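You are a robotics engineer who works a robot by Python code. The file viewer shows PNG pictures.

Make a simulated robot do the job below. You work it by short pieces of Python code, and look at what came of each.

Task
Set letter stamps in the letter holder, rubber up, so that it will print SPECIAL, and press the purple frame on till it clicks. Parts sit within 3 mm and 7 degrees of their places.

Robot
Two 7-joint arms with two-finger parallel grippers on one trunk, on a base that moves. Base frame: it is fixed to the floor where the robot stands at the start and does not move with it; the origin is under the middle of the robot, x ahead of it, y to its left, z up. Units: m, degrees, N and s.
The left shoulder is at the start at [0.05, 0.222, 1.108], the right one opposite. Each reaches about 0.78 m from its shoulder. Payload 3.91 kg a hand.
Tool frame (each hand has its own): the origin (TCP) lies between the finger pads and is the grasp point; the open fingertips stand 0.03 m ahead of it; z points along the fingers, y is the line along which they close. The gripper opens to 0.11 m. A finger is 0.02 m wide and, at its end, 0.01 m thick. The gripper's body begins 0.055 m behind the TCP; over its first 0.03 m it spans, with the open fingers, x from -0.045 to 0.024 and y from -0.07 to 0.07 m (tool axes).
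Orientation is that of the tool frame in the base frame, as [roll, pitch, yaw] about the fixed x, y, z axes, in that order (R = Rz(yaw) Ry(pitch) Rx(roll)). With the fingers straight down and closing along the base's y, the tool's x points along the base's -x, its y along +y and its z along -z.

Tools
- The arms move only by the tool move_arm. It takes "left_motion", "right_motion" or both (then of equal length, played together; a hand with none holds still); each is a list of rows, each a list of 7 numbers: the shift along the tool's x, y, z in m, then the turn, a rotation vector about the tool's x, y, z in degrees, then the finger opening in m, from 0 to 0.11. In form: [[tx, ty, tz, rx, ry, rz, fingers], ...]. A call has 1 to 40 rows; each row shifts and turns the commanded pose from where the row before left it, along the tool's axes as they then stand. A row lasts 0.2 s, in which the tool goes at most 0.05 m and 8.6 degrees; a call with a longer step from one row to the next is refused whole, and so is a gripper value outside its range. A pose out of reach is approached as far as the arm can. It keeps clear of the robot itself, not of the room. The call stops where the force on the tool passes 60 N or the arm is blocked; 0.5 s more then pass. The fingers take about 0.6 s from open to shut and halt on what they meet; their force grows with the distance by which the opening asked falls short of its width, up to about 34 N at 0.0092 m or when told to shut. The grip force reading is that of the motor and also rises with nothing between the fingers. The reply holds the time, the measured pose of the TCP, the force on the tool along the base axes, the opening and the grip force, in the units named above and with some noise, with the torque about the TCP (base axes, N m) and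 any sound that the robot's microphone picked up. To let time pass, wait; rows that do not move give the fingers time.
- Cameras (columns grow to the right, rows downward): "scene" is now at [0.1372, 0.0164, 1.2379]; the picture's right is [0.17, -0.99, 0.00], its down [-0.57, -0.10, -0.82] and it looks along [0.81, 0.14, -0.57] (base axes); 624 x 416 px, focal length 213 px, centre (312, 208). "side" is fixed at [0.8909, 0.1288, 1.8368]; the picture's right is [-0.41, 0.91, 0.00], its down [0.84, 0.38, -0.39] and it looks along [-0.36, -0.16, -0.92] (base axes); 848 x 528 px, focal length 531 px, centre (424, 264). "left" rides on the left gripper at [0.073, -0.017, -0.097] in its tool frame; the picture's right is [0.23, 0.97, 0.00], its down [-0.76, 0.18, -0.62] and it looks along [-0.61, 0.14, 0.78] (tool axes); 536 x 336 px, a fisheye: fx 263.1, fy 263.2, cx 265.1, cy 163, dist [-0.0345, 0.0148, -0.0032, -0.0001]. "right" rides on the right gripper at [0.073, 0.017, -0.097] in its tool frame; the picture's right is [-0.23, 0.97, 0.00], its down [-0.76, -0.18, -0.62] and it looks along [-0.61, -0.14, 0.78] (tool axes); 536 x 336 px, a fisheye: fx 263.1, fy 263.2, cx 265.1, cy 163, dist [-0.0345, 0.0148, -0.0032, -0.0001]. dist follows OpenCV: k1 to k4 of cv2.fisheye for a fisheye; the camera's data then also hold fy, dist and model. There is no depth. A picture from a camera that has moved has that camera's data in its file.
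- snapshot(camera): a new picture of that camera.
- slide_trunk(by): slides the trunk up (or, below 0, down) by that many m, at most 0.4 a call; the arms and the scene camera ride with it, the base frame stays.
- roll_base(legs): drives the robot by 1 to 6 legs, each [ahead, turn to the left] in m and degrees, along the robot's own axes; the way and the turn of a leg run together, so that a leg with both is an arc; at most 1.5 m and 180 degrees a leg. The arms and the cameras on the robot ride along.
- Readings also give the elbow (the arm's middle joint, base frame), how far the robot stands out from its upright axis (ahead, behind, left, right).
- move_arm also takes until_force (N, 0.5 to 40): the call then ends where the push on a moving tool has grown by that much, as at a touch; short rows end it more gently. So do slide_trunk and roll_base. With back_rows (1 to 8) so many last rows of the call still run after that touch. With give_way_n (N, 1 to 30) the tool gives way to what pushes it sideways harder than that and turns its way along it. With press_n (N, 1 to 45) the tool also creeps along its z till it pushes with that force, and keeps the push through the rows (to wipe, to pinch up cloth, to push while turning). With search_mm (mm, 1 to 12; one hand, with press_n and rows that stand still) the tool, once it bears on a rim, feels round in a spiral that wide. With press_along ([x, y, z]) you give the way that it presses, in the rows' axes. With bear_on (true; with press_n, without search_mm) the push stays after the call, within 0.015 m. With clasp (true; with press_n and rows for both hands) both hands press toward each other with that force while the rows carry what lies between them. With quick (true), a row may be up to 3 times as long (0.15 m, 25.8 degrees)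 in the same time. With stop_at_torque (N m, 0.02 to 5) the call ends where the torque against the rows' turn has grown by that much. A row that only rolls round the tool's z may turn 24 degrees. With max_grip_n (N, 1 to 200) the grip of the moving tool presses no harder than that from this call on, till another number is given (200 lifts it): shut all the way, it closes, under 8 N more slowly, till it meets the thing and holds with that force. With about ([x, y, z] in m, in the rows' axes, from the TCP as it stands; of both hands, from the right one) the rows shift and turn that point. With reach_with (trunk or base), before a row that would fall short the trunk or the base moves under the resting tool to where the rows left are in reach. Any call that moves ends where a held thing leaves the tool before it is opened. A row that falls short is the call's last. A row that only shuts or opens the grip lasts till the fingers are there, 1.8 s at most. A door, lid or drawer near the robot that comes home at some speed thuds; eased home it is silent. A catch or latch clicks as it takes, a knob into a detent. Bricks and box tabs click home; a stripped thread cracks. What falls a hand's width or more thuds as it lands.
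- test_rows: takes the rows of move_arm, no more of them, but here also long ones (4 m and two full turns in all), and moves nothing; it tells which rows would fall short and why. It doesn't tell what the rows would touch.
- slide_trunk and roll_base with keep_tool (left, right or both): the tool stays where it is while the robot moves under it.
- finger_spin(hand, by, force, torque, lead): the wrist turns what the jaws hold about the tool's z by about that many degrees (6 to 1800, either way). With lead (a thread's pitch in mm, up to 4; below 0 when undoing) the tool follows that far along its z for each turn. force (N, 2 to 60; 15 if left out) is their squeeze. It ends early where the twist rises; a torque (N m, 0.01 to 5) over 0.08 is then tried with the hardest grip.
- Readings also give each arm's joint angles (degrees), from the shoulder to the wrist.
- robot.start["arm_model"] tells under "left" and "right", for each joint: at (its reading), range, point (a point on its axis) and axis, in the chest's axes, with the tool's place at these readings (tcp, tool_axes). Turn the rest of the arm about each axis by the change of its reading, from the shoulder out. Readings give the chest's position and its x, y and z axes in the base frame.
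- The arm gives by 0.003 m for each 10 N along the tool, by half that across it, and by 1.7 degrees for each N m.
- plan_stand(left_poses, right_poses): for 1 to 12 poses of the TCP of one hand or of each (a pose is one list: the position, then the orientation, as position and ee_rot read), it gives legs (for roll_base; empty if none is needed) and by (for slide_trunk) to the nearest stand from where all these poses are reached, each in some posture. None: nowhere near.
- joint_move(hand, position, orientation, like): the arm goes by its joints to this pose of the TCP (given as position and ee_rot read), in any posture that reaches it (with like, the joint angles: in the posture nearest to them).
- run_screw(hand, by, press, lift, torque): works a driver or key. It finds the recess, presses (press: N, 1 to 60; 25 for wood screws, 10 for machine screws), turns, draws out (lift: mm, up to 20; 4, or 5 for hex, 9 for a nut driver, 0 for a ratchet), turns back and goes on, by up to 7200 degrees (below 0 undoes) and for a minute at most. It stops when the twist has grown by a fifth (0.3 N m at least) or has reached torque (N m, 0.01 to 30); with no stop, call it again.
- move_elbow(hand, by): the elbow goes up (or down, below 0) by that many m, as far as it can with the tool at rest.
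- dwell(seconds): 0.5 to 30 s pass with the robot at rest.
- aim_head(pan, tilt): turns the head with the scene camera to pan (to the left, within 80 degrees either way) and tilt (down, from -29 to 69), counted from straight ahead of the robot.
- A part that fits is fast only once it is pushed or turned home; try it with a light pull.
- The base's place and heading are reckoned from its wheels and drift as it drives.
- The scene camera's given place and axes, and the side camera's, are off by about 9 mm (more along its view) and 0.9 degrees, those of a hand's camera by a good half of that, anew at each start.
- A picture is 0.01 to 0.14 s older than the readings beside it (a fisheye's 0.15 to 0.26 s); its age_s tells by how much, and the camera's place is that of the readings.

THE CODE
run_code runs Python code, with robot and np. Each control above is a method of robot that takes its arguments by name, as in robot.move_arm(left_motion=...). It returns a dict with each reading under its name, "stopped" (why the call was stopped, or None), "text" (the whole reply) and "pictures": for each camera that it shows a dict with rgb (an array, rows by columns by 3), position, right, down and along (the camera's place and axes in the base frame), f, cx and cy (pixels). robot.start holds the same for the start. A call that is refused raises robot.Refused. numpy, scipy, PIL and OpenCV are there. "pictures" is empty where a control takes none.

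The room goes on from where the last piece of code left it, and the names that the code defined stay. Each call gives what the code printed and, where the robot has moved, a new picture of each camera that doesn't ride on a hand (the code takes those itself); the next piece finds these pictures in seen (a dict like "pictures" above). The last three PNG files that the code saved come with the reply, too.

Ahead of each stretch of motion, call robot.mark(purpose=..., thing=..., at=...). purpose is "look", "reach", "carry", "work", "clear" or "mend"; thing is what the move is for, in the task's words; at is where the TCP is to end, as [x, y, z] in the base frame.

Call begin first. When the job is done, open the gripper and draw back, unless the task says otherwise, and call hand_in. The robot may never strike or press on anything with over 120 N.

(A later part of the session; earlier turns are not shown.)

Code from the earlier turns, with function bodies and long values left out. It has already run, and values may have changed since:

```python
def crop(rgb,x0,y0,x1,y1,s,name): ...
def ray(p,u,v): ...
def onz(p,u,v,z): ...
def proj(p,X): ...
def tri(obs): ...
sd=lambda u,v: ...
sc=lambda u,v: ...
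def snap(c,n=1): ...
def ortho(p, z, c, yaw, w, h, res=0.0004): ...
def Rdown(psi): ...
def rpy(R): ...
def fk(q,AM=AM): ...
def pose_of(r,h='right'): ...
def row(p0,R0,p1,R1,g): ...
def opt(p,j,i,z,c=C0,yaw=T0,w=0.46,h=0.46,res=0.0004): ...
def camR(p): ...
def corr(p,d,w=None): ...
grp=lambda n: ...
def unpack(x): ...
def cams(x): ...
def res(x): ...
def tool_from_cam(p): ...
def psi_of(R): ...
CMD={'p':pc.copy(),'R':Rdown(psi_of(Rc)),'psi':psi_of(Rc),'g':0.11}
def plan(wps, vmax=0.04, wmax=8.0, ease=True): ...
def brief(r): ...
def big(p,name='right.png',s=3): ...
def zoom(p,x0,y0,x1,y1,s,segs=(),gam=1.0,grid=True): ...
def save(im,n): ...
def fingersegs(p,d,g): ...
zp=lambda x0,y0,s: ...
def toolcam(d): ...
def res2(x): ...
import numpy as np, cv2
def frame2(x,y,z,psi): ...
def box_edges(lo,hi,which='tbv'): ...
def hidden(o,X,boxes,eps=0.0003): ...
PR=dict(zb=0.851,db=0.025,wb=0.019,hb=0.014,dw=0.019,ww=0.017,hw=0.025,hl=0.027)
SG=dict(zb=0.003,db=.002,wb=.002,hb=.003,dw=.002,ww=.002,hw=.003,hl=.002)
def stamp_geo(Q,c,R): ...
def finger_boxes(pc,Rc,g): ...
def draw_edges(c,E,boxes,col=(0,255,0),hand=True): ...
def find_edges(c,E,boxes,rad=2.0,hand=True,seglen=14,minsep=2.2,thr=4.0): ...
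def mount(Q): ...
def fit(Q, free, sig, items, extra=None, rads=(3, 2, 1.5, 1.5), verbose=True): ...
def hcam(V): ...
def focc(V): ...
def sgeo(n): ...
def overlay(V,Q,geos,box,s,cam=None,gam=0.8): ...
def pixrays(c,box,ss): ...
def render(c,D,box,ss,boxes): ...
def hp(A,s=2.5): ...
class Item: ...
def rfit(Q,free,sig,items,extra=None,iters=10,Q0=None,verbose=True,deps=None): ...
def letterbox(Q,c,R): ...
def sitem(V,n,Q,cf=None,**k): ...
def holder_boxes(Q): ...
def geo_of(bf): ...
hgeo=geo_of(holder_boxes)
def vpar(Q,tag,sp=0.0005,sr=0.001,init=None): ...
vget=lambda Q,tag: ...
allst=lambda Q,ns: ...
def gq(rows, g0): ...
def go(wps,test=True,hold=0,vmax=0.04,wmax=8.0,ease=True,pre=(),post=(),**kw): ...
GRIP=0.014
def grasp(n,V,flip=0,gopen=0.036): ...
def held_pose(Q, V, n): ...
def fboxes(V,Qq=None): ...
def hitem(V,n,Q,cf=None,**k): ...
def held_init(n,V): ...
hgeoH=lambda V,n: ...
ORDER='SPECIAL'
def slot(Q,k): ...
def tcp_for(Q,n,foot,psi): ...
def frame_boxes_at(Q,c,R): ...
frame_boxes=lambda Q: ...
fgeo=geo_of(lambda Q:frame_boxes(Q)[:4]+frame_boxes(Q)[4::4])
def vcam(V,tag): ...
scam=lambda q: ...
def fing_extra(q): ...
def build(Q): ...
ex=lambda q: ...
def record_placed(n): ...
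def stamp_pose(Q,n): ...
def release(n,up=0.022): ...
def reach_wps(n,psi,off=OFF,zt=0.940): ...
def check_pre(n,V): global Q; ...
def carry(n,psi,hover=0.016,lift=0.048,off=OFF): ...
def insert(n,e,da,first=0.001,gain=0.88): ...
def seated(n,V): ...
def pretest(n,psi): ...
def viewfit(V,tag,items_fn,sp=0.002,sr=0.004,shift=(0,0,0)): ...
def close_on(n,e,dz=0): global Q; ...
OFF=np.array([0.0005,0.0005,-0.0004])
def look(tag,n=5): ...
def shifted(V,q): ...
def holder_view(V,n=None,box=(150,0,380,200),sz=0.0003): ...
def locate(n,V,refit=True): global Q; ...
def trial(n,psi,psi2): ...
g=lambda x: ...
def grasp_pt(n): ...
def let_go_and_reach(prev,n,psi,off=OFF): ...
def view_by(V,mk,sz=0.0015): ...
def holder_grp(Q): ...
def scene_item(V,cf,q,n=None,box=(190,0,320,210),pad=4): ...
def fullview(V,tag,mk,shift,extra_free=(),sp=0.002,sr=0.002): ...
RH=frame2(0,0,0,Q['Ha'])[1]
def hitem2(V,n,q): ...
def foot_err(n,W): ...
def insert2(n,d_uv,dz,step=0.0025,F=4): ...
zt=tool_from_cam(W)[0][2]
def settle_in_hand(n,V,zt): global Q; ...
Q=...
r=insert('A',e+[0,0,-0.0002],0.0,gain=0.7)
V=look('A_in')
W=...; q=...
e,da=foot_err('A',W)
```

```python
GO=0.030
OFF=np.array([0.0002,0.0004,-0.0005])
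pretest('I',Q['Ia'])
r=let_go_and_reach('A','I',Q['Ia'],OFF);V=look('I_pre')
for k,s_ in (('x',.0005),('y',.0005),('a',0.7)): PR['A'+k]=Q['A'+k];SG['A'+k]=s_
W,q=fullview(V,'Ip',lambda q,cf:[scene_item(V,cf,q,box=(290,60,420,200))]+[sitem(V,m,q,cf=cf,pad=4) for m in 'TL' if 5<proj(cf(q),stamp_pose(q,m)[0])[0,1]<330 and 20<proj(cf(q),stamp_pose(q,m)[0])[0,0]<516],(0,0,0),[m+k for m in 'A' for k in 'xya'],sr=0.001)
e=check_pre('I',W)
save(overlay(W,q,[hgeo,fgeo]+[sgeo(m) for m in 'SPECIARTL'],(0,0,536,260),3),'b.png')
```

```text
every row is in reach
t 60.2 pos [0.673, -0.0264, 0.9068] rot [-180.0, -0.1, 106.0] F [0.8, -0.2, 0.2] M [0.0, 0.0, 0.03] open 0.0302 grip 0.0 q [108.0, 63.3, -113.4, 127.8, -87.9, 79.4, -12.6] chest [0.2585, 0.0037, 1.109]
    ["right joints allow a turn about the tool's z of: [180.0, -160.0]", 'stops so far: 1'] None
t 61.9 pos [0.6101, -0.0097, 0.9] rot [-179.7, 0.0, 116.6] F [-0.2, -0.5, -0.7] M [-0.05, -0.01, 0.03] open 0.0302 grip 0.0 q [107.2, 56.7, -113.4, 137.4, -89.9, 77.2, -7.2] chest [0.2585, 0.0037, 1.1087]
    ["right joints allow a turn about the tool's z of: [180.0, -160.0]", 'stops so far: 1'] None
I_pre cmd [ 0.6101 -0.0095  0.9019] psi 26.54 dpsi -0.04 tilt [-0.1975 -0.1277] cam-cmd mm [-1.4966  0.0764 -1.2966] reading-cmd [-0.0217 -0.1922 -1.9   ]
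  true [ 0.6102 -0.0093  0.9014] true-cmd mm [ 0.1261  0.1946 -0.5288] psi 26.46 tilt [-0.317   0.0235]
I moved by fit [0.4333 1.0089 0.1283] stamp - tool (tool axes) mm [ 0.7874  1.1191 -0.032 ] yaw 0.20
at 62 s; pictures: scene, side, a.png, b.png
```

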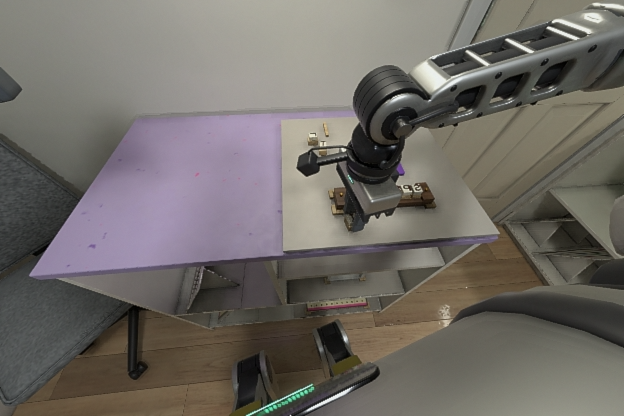

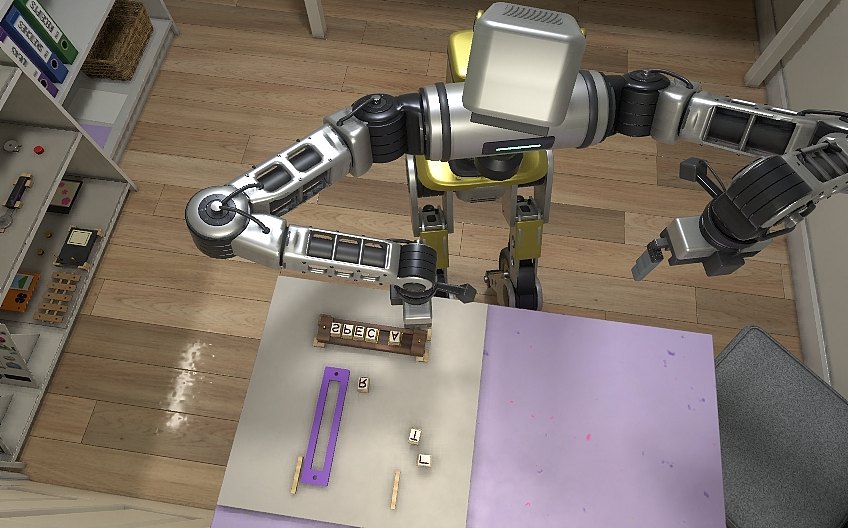

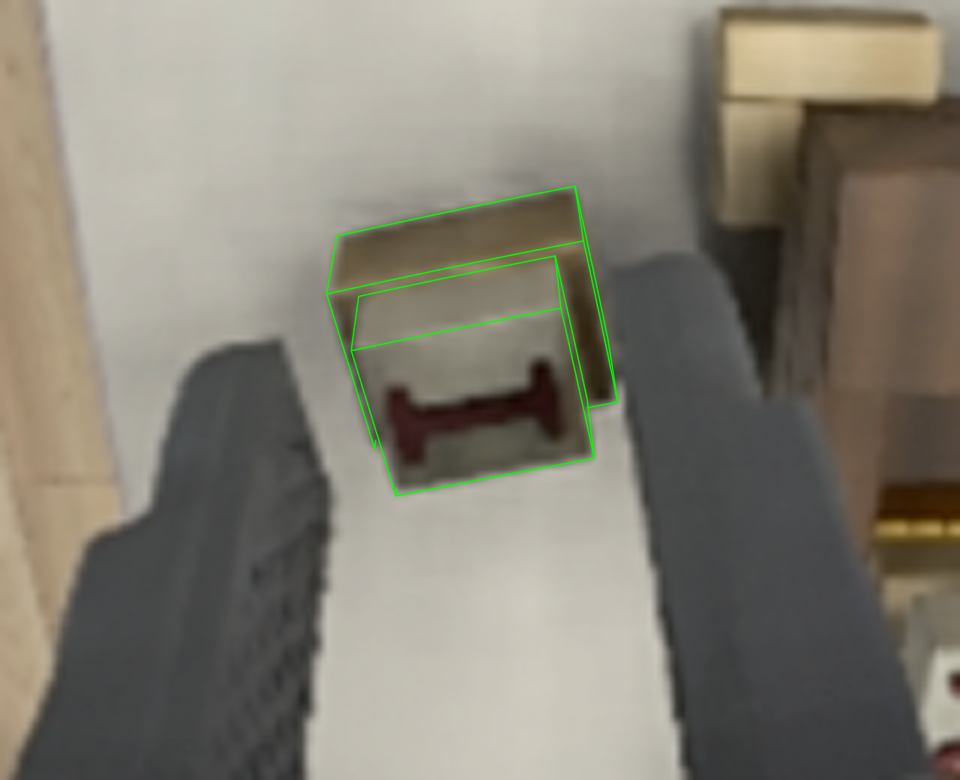

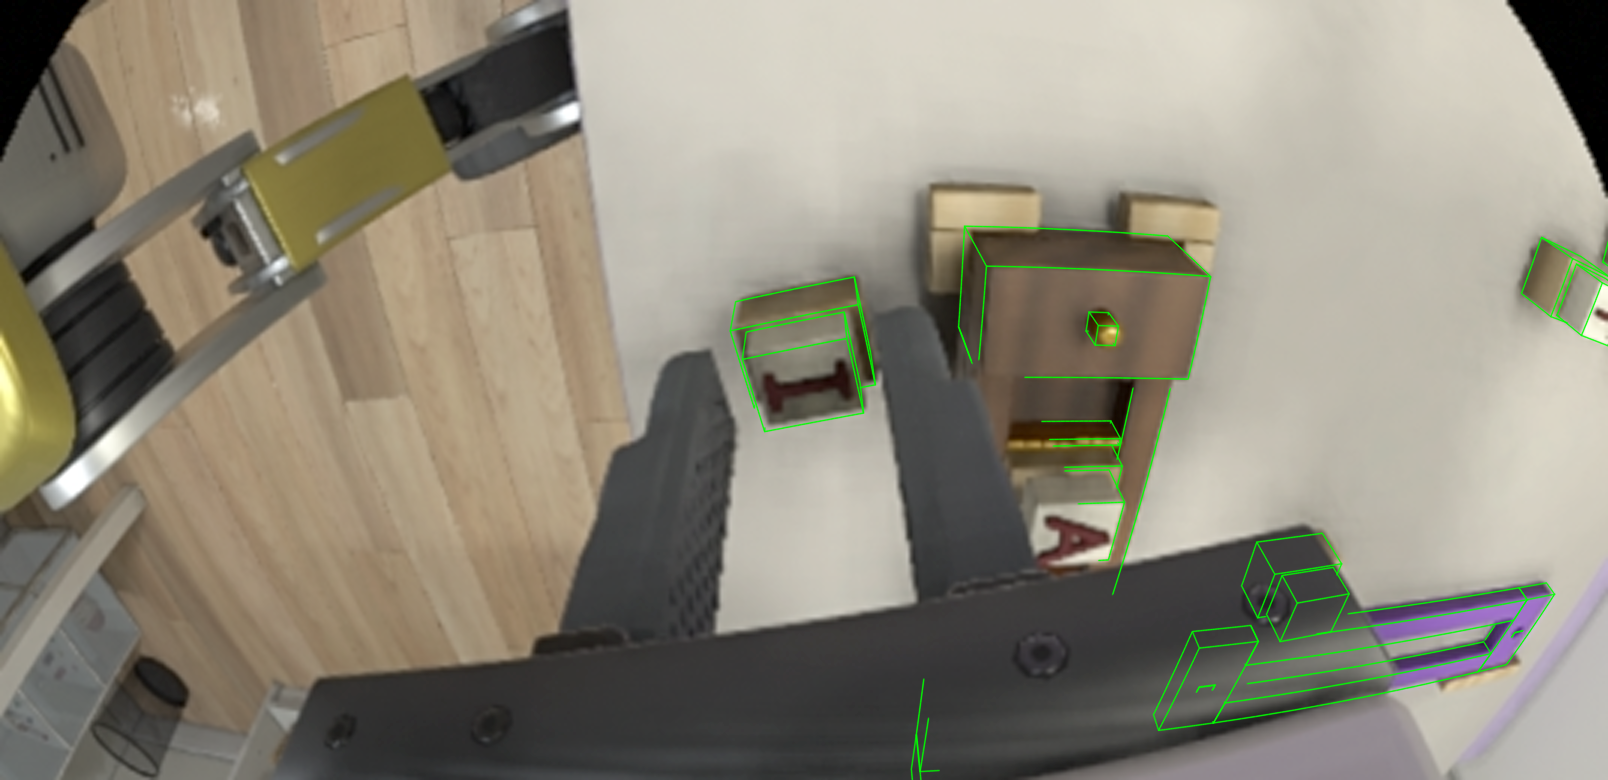

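```python
def carry(n,psi,hover=0.016,lift=0.054,off=OFF,vert=0.044):
    k=ORDER.index(n);t=tcp_for(Q,n,slot(Q,k)+[0,0,hover],psi)-off;p=CMD['p'].copy();zt=p[2]+lift;a0=CMD['psi']
    d=t-p;d[2]=0;L=np.linalg.norm(d);u=d/L;e=min(0.012,L/5)
    robot.mark(purpose="carry",thing="letter stamp "+n,at=[float(x) for x in tcp_for(Q,n,slot(Q,k),psi)])
    w=[(p+[0,0,lift*0.62],a0,GRIP),(np.r_[(p+u*e*2)[:2],zt],a0+(psi-a0)*min(0.25,2*e/L),GRIP),(np.r_[(t-u*e*0.7)[:2],zt],a0+(psi-a0)*0.95,GRIP),(np.r_[t[:2],Q['zb']+vert+Q['h'+n+'z']],psi,GRIP),(t,psi,GRIP)]
    return go(w,vmax=0.022,hold=2)
zt=tool_from_cam(W)[0][2]
V=close_on('I',e);settle_in_hand('I',V,zt)
r=carry('I',Q['Ha'],hover=0.016,off=np.array([0.0010,0.0008,-0.0004]));V=look('I_hov')
W,q=fullview(V,'Ih',lambda q,cf:[scene_item(V,cf,q,'I'),Item(V,cf,frame_boxes,q,box=(350,90,530,200),occ=allst(q,'R'),pad=4,ss=3)],(0,0,0),[m+k for m in 'AC' for k in 'xya'])
q2=rfit(q,['hIx'],SG,[hitem2(W,'I',q)],Q0=PR)
e,da=foot_err('I',W)
for m in 'CA': print(m,(RH.T@(np.array([q[m+'x'],q[m+'y'],0])-slot(q,ORDER.index(m))))[:2]*1000,q[m+'a']-q['Ha'])
save(overlay(W,q,[hgeoH(W,'I'),hgeo]+[sgeo(m) for m in 'SPECA'],(170,0,350,210),6),'b.png')
```

```text
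t 62.6 pos [0.6102, -0.0076, 0.9008] rot [-179.7, -0.1, 116.6] F [0.1, 0.4, 0.1] M [0.01, -0.01, 0.0] open 0.0193 grip 17.0 q [107.2, 56.6, -113.2, 136.9, -89.7, 77.2, -7.6] chest [0.2585, 0.0037, 1.1087]
    ["right joints allow a turn about the tool's z of: [180.0, -160.0]", 'stops so far: 1'] None
I_grip cmd [ 0.6108 -0.0083  0.9019] psi 26.54 dpsi 0.06 tilt [-0.2153  0.0525] cam-cmd mm [ 0.4421 -0.3935 -0.2317] reading-cmd [-0.5728  0.7042 -1.1   ]
hIx=0.0005(0.0000) hIy=-0.0002(0.0000) hIa=-0.5273(0.1696)
iters 1 rms [5.7] of [13.2]
hIx=0.0005(0.0000) hIy=-0.0001(0.0000) hIa=-0.4129(0.1524)
iters 1 rms [6.0] of [14.2]
t 64.7 pos [0.6782, -0.0467, 0.9235] rot [179.8, -0.1, 105.7] F [0.2, -0.3, -0.1] M [-0.01, 0.0, -0.03] open 0.0193 grip 16.9 q [110.3, 68.2, -112.1, 128.8, -86.4, 82.9, -16.1] chest [0.2572, 0.0028, 1.1117]
    ["right joints allow a turn about the tool's z of: [190.0, -150.0]", 'stops so far: 1'] None
I_hov cmd [ 0.6788 -0.0477  0.9252] psi 15.68 dpsi 0.01 tilt [0.1811 0.0162] cam-cmd mm [0.9253 0.8634 0.6188] reading-cmd [-0.5519  1.0135 -1.6712]
  true [ 0.6796 -0.0478  0.9242] true-cmd mm [ 0.8962 -0.0607 -0.9998] psi 15.66 tilt [ 0.3462 -0.0002]
hIx=0.0012(0.0001)
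iters 4 rms [9.8] of [10.6]
I foot-slot (u,v,z) mm [-0.0392 -0.883  15.3996] yaw 0.39
C [ 0.4169 -0.6747] -0.36787347631036127
A [-0.5953 -0.5323] 1.0695207026198066
at 65 s; pictures: scene, side, a.png, b.png
```

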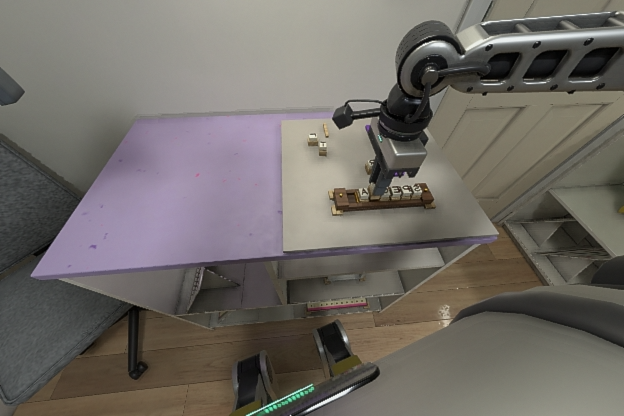

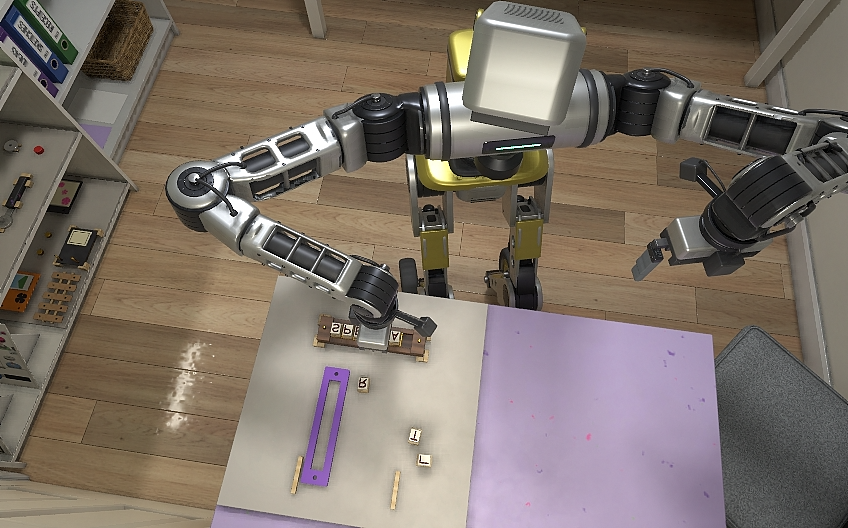

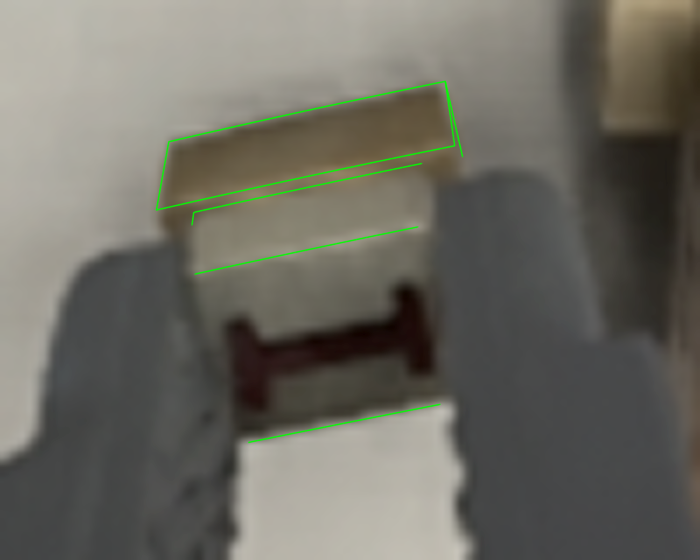

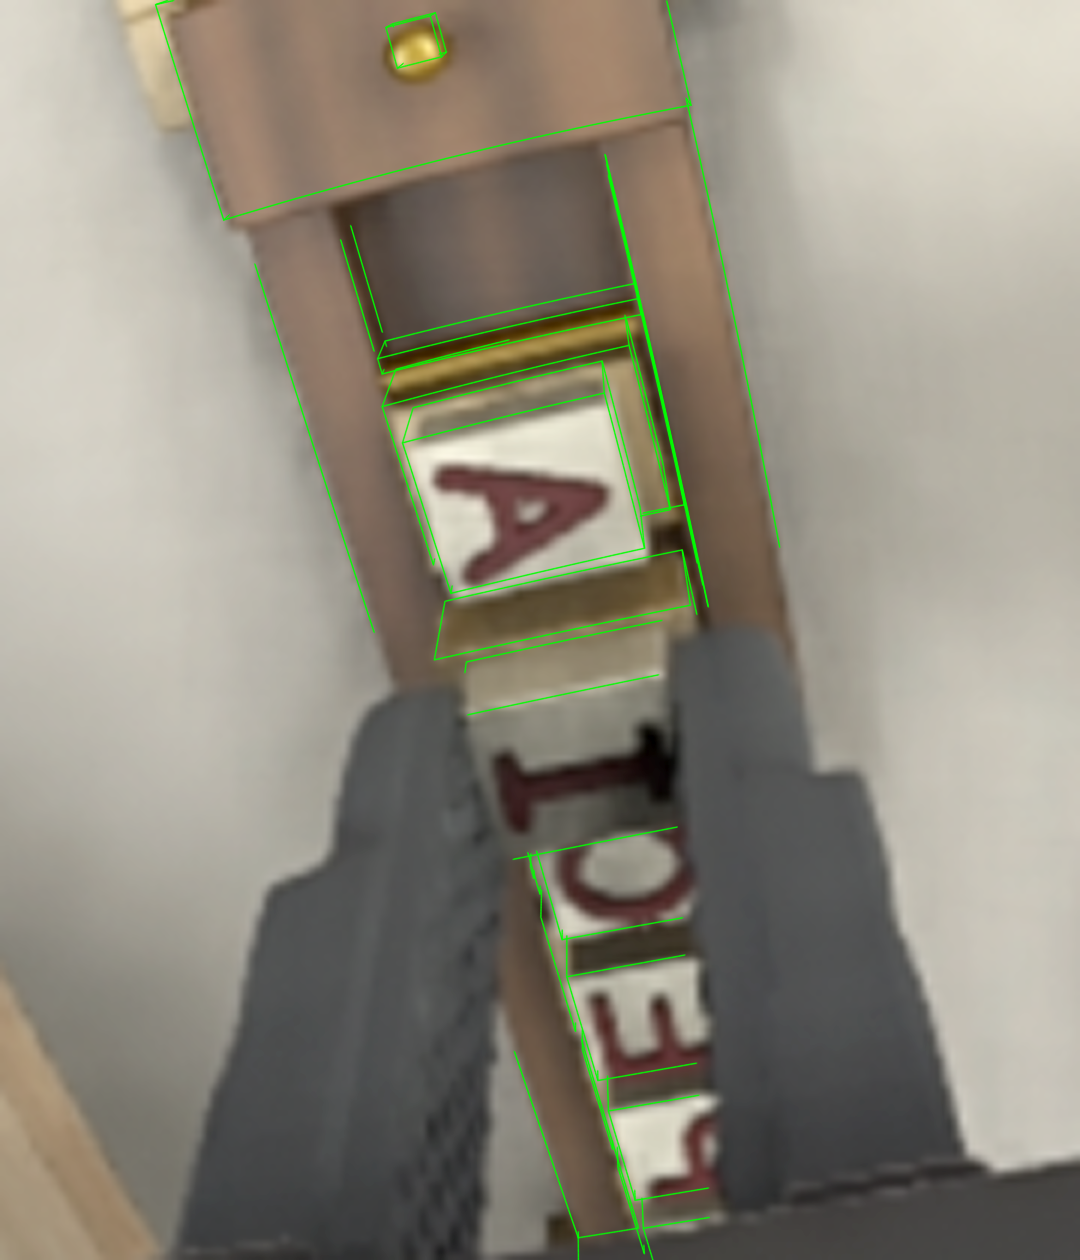

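```python
def rcost(its,q):
    c=0
    for it in its:
        it.w=np.ones(len(it.y));it.resid(q,True);c+=float(np.log1p((it.e**2).mean(1)/64).sum())
    return c
def multi(V,tag,mk,extra_free=(),sr=0.002,vs=(-2,-1,0,1,2),zs=(-1.5,0,1.5),us=(-1,0,1)):
    q=dict(Q);fr=vpar(q,tag,0.002,sr);cf=vcam(V,tag);its=mk(q,cf);L=[]
    for u in us:
      for v in vs:
        for z in zs:
            sh=RH@np.array([u,v,z])*0.001;d=camR(V).T@sh;qq=dict(q);qq.update(zip(fr[:3],d));L.append((rcost(its,qq),u,v,z,sh))
    L.sort(key=lambda x:x[0]);print([(round(l[0]),)+l[1:4] for l in L[:6]])
    return fullview(V,tag,mk,L[0][4],extra_free,sr=sr)
mkI=lambda q,cf:[scene_item(V,cf,q,'I'),Item(V,cf,frame_boxes,q,box=(350,90,530,200),occ=allst(q,'R'),pad=4,ss=3)]
W,q=multi(V,'Ih',mkI,[m+k for m in 'AC' for k in 'xya'])
q2=rfit(q,['hIx'],SG,[hitem2(W,'I',q)],Q0=PR)
e,da=foot_err('I',W)
for m in 'CA': print(m,(RH.T@(np.array([q[m+'x'],q[m+'y'],0])-slot(q,ORDER.index(m))))[:2]*1000,q[m+'a']-q['Ha'])
save(overlay(W,q,[hgeoH(W,'I'),hgeo]+[sgeo(m) for m in 'SPECA'],(170,0,350,210),6),'b.png')
```

```text
[(7421, 1, 1, 1.5), (8161, 1, 0, 0), (8180, 0, 1, 1.5), (8193, 1, -1, 0), (8301, 0, -1, 0), (8309, 1, -2, -1.5)]
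  true [ 0.6795 -0.0464  0.9255] true-cmd mm [0.7926 1.3622 0.3192] psi 15.42 tilt [ 0.1703 -0.0771]
hIx=0.0011(0.0001)
iters 6 rms [7.4] of [8.5]
I foot-slot (u,v,z) mm [ 0.0804  0.4921 16.7181] yaw 0.15
C [ 0.0093 -0.146 ] 0.20256021513657352
A [-0.4079 -0.6063] 0.41785655020559
at 65 s; pictures: b.png
```

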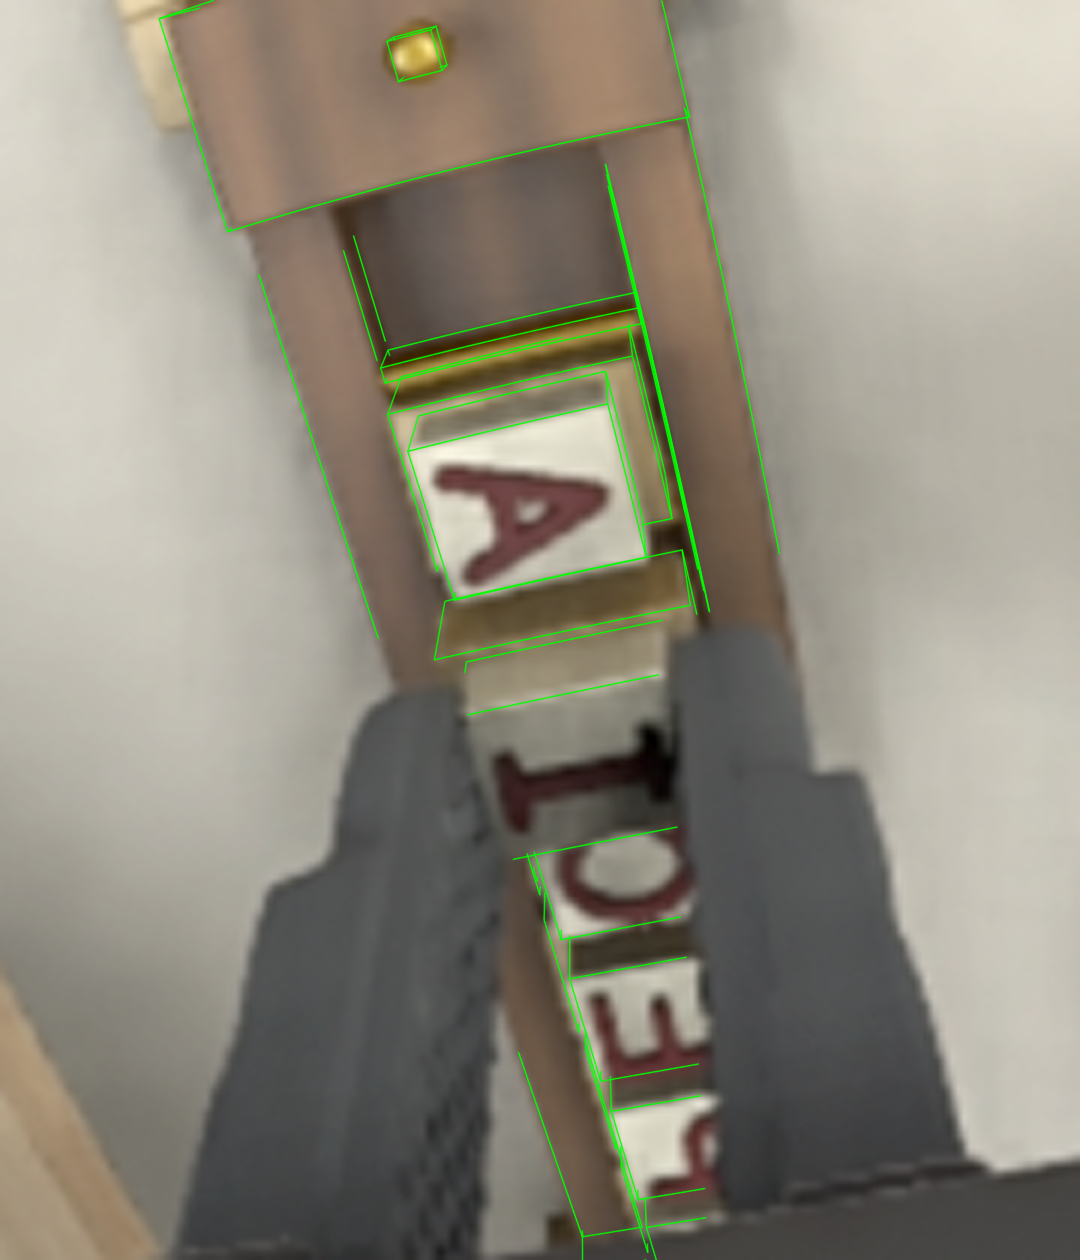

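```python
for m in 'A':
    for k in 'xya': Q[m+k]=q[m+k]
Q['hf']=0.0077
e,da=foot_err('I',W)
r=insert('I',e,0.0,gain=0.8)
if r['stopped']: CMD['p'][2]=r['right_position'][2]+0.001
V=look('I_in')
W,q=multi(V,'Ii',lambda q,cf:[scene_item(V,cf,q,'I'),Item(V,cf,frame_boxes,q,box=(350,90,530,200),occ=allst(q,'R'),pad=4,ss=3)],[m+k for m in 'AC' for k in 'xya'])
e,da=foot_err('I',W)
save(overlay(W,q,[hgeoH(W,'I'),hgeo]+[sgeo(m) for m in 'SPECA'],(170,0,350,210),5),'b.png')
```

```text
I foot-slot (u,v,z) mm [ 0.0804  0.4921 16.4181] yaw 0.15
t 66.5 pos [0.6781, -0.0469, 0.9086] rot [179.8, -0.1, 105.7] F [1.7, -0.2, 3.9] M [-0.01, -0.13, -0.01] open 0.0193 grip 16.6 q [108.0, 68.2, -113.1, 128.9, -89.0, 80.9, -15.7] chest [0.2572, 0.0028, 1.1118]
    ["right joints allow a turn about the tool's z of: [180.0, -150.0]", 'stops so far: 1'] None
I_in cmd [ 0.6788 -0.0481  0.9085] psi 15.68 dpsi -0.02 tilt [0.171  0.0952] cam-cmd mm [1.03   0.8921 0.033 ] reading-cmd [-0.6963  1.2099  0.1469]
[(7488, 0, 0, 1.5), (8038, 0, -2, 0), (8193, 0, -1, 1.5), (8754, 0, -1, 0), (9195, 1, 0, 1.5), (9316, 1, -2, 0)]
  true [ 0.6793 -0.0472  0.9095] true-cmd mm [0.4925 0.9457 1.0856] psi 15.41 tilt [ 0.2225 -0.0852]
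I foot-slot (u,v,z) mm [-0.3431 -0.2407  0.4663] yaw 0.15
at 67 s; pictures: scene, side, b.png
```

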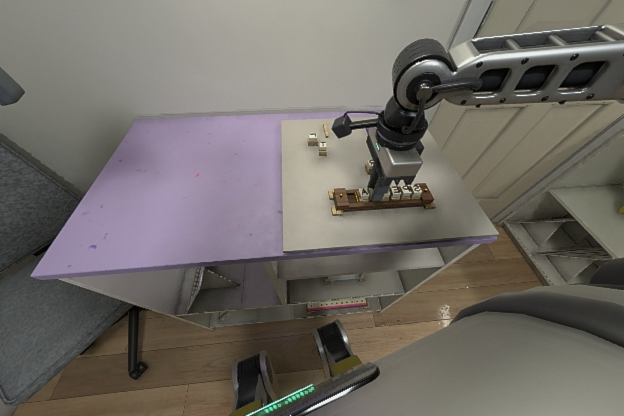

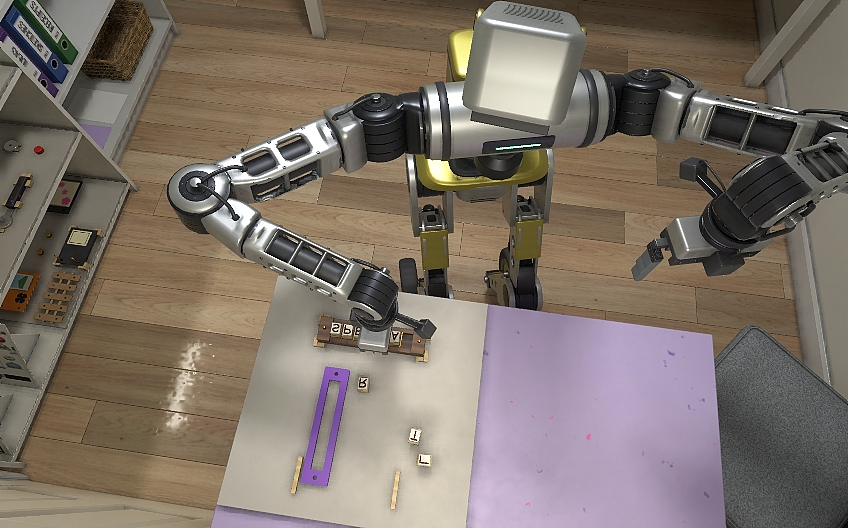

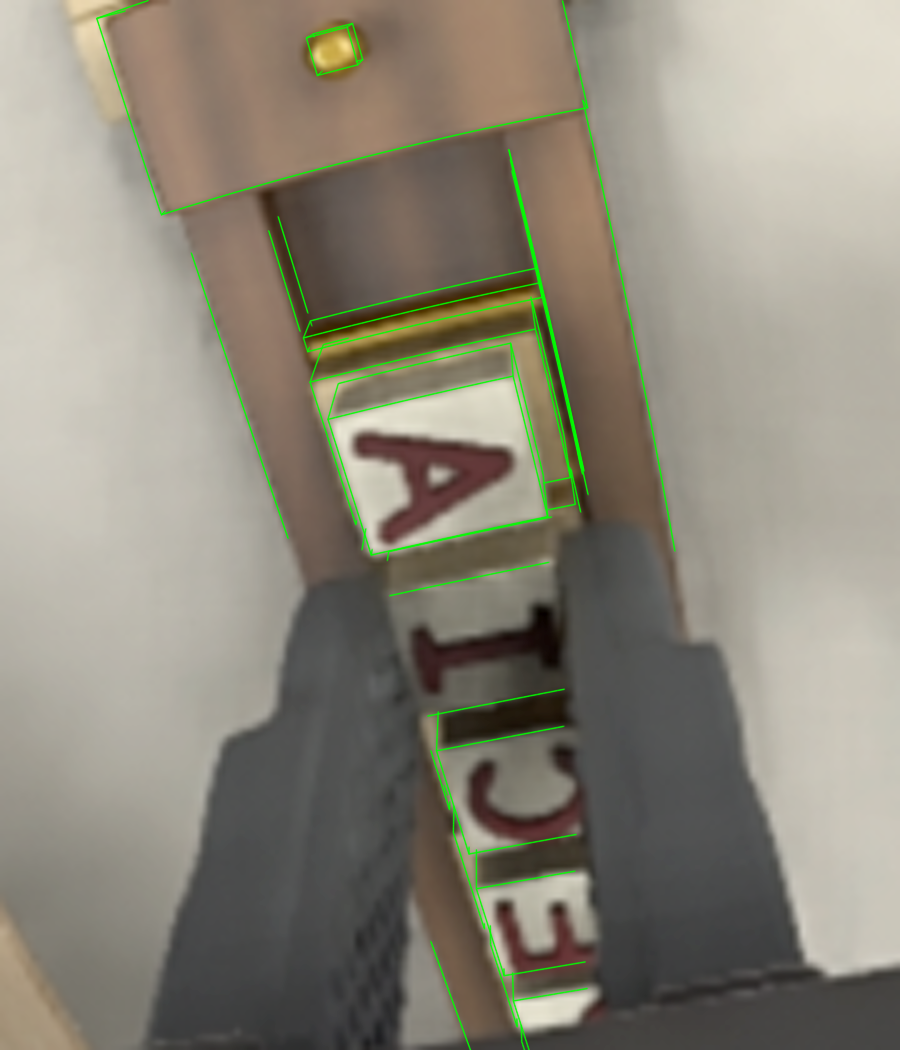

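```python
GO=0.032
OFF=np.array([0.0004,0.0010,-0.0005])
pretest('L',Q['La'])
r=let_go_and_reach('I','L',Q['La'],OFF);V=look('L_pre')
for k,s_ in (('x',.0005),('y',.0005),('a',0.7)): PR['I'+k]=Q['I'+k];SG['I'+k]=s_
W=view_by(V,lambda q,cf:[sitem(V,'T',q,cf=cf,pad=4,wt=0.5),Item(V,cf,frame_boxes,q,box=(0,60,190,300),pad=4,ss=3,wt=0.5)],sz=0.0005)
e=check_pre('L',W)
save(overlay(W,Q,[fgeo]+[sgeo(m) for m in 'RTL'],(0,0,536,300),3),'b.png')
```

```text
every row is in reach
t 67.5 pos [0.6779, -0.0469, 0.9085] rot [179.7, -0.1, 105.7] F [0.1, 0.2, 0.3] M [-0.02, 0.03, -0.03] open 0.032 grip 0.1 q [108.0, 68.2, -113.1, 129.0, -89.1, 80.9, -15.7] chest [0.2572, 0.0028, 1.1117]
    ["right joints allow a turn about the tool's z of: [180.0, -150.0]", 'stops so far: 1'] None
t 71.0 pos [0.8452, 0.1099, 0.8998] rot [-179.8, -0.2, -160.9] F [0.0, 0.6, -0.4] M [0.0, -0.01, 0.03] open 0.032 grip 0.1 q [95.6, 29.9, -105.0, 66.4, -80.5, 81.1, -133.4] chest [0.2572, 0.0028, 1.1117]
    ["right joints allow a turn about the tool's z of: [310.0, -30.0]", 'stops so far: 1'] None
L_pre cmd [0.8446 0.1082 0.9019] psi 109.18 dpsi -0.20 tilt [-0.1815 -0.158 ] cam-cmd mm [ 0.9421  2.874  -0.3565] reading-cmd [ 0.5908  1.663  -2.1   ]
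  view shift mm [-1.0602  0.0634  1.5371] true [0.8441 0.1098 0.903 ] true-cmd [-0.5246  1.5319  1.0729]
L moved by fit [-0.4293 -0.1446 -2.0483] stamp - tool (tool axes) mm [-0.3555 -0.7574  1.5728] yaw -1.85
at 71 s; pictures: scene, side, a.png, b.png
```

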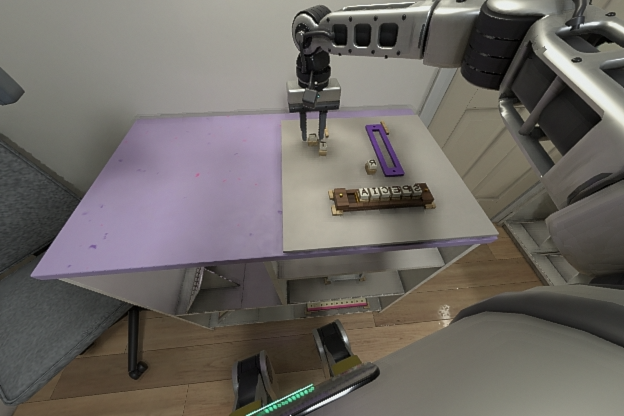

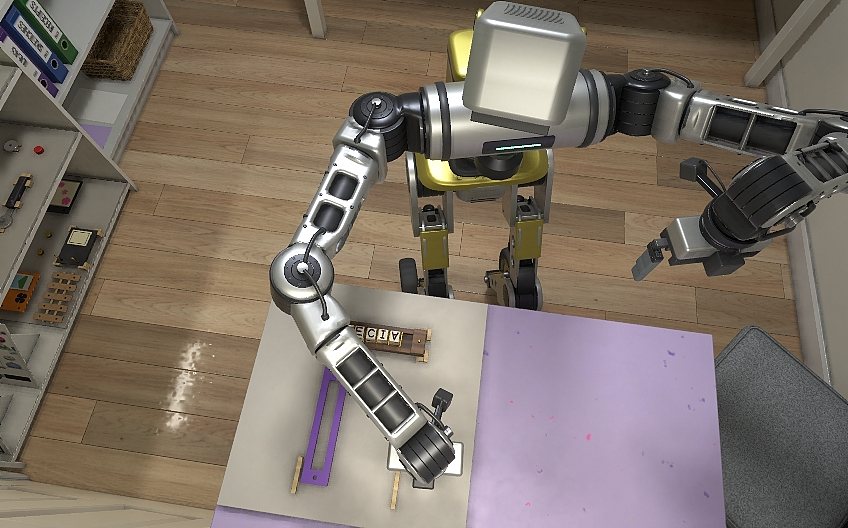

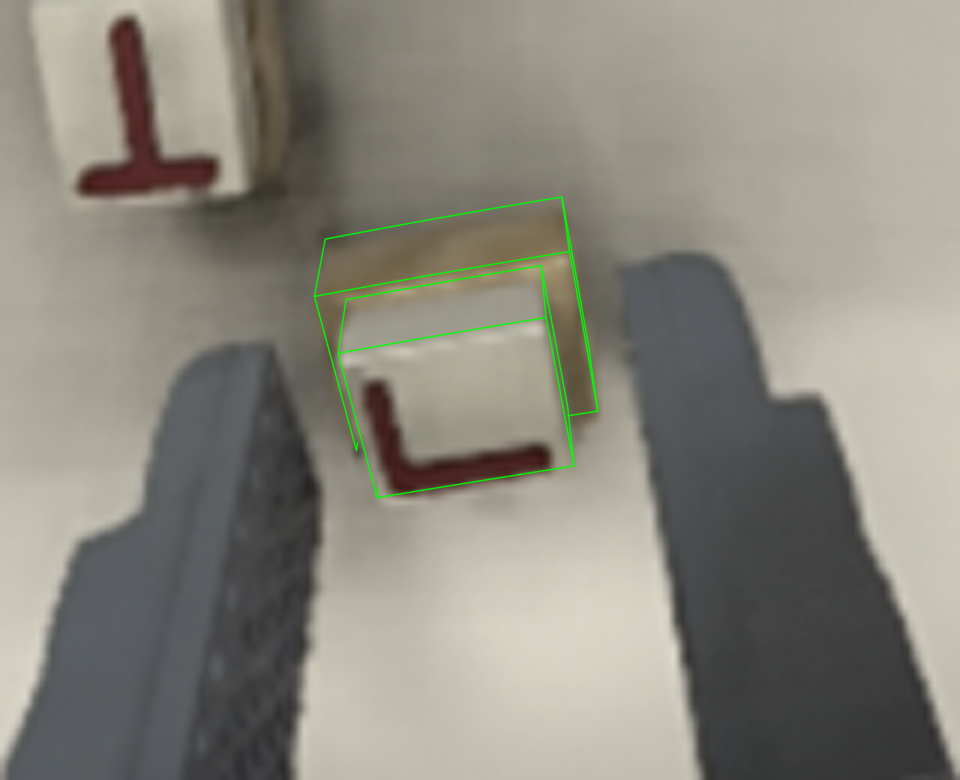

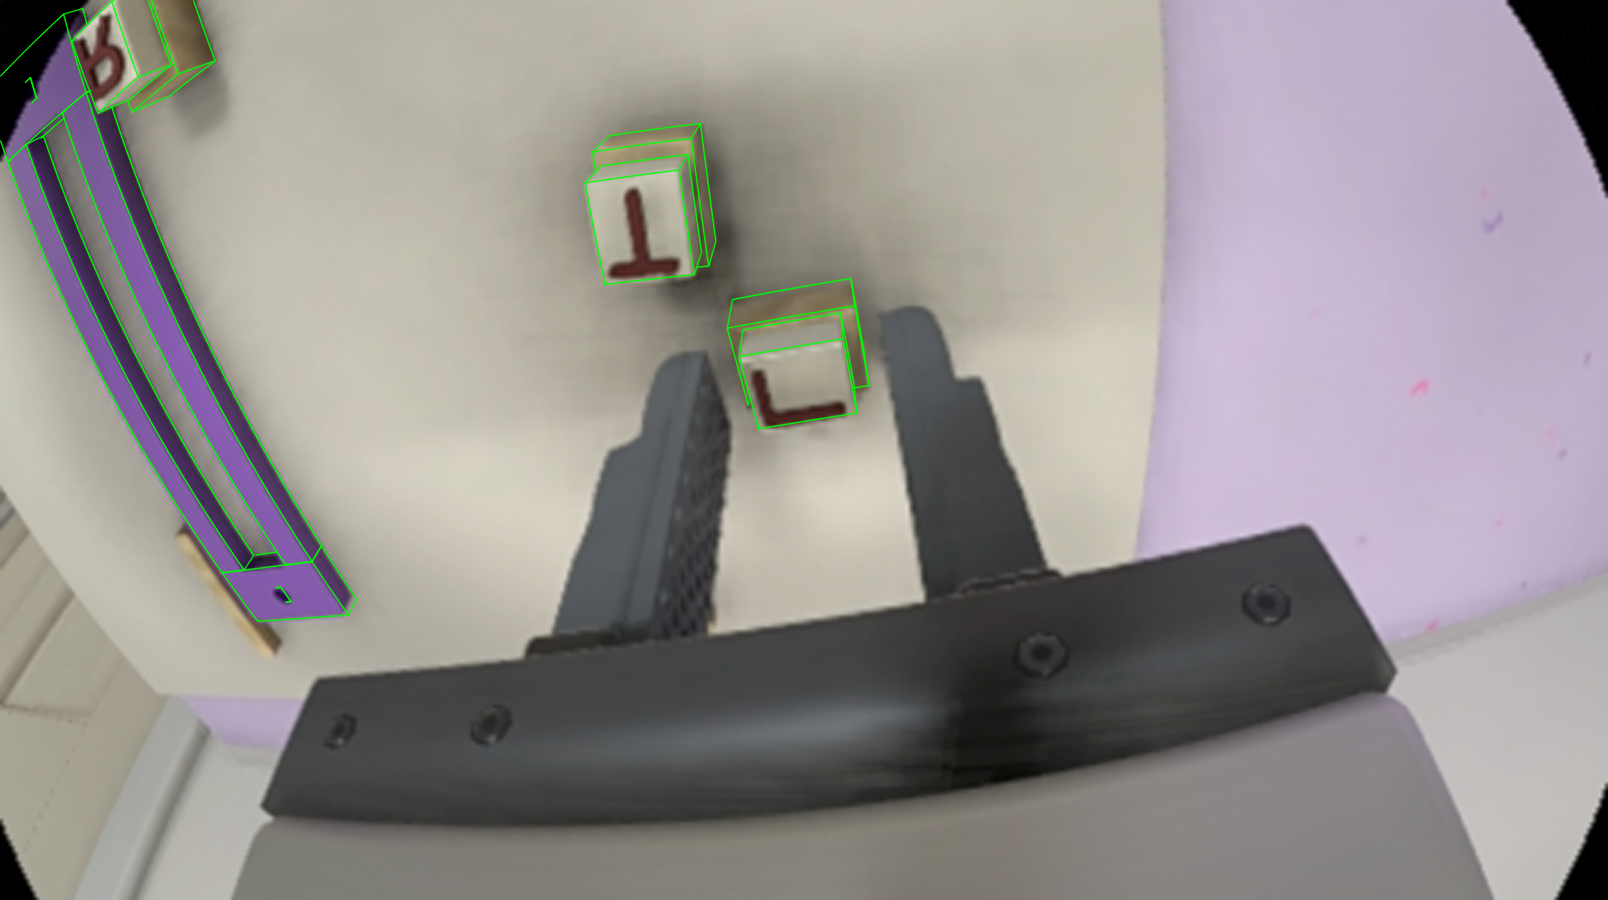

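```python
V=close_on('L',e);settle_in_hand('L',V,0.9018)
r=carry('L',Q['Ha'],hover=0.021,lift=0.05,vert=0.042,off=np.array([0.0002,0.0006,-0.0002]));V=look('L_hov')
mkL=lambda q,cf:[scene_item(V,cf,q,'L'),Item(V,cf,frame_boxes,q,box=(350,90,530,220),occ=allst(q,'R'),pad=4,ss=3)]+[sitem(V,m,q,cf=cf,pad=4) for m in 'T' if 5<proj(cf(q),stamp_pose(q,m)[0])[0,1]<330 and 20<proj(cf(q),stamp_pose(q,m)[0])[0,0]<516]
W,q=multi(V,'Lh',mkL,[m+k for m in 'AI' for k in 'xya'])
q2=rfit(q,['hLx','hLy','hLa'],SG,[hitem2(W,'L',q)],Q0=PR)
e,da=foot_err('L',W)
for m in 'IA': print(m,(RH.T@(np.array([q[m+'x'],q[m+'y'],0])-slot(q,ORDER.index(m))))[:2]*1000,q[m+'a']-q['Ha'])
save(overlay(W,q,[hgeoH(W,'L'),hgeo]+[sgeo(m) for m in 'SPECIA'],(180,30,350,210),7),'b.png')
```

```text
t 72.0 pos [0.8447, 0.1097, 0.9008] rot [-179.9, -0.2, -161.1] F [0.5, 0.3, 0.1] M [-0.03, 0.04, 0.01] open 0.0194 grip 16.5 q [95.7, 30.1, -105.0, 66.6, -80.5, 81.2, -133.4] chest [0.2573, 0.0028, 1.1117]
    ["right joints allow a turn about the tool's z of: [310.0, -30.0]", 'stops so far: 1'] None
L_grip cmd [0.8452 0.1076 0.9019] psi 109.18 dpsi -0.11 tilt [-0.0322 -0.2395] cam-cmd mm [ 1.3062  0.7506 -0.4736] reading-cmd [-0.4869  2.0679 -1.1   ]
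hLx=-0.0004(0.0001) hLy=0.0003(0.0001) hLa=-0.0028(0.4860)
iters 2 rms [5.3] of [6.0]
hLx=-0.0006(0.0001) hLy=0.0001(0.0001) hLa=0.1115(0.2587)
iters 1 rms [5.5] of [6.2]
t 75.5 pos [0.6673, -0.0027, 0.9281] rot [-179.9, -0.2, 105.7] F [0.6, -0.9, 0.3] M [0.01, -0.01, 0.03] open 0.0194 grip 17.0 q [110.1, 58.5, -111.1, 126.4, -83.7, 80.6, -9.6] chest [0.2589, 0.0034, 1.1094]
    ["right joints allow a turn about the tool's z of: [180.0, -160.0]", 'stops so far: 1'] None
L_hov cmd [ 0.6671 -0.0039  0.9307] psi 15.68 dpsi 0.00 tilt [-0.2131  0.2866] cam-cmd mm [-0.2567  0.413  -1.0852] reading-cmd [ 0.2375  1.2044 -2.6   ]
[(5553, 0, -1, 0), (5559, 1, -1, 0), (6056, 1, 0, 1.5), (6238, 1, -2, -1.5), (6294, 0, -2, -1.5), (6342, -1, -1, 0)]
  true [ 0.6681 -0.0038  0.9295] true-cmd mm [ 1.0506  0.1074 -1.2254] psi 15.51 tilt [-0.1959  0.133 ]
hLx=-0.0017(0.0000) hLy=-0.0001(0.0001) hLa=0.1651(0.2312)
iters 6 rms [6.0] of [7.9]
L foot-slot (u,v,z) mm [ 0.5485 -0.5439 19.9727] yaw -0.28
I [-0.7045 -0.6267] -0.7035164920911932
A [-0.2004 -1.0674] 0.24316324284266955
at 76 s; pictures: scene, side, a.png, b.png
```

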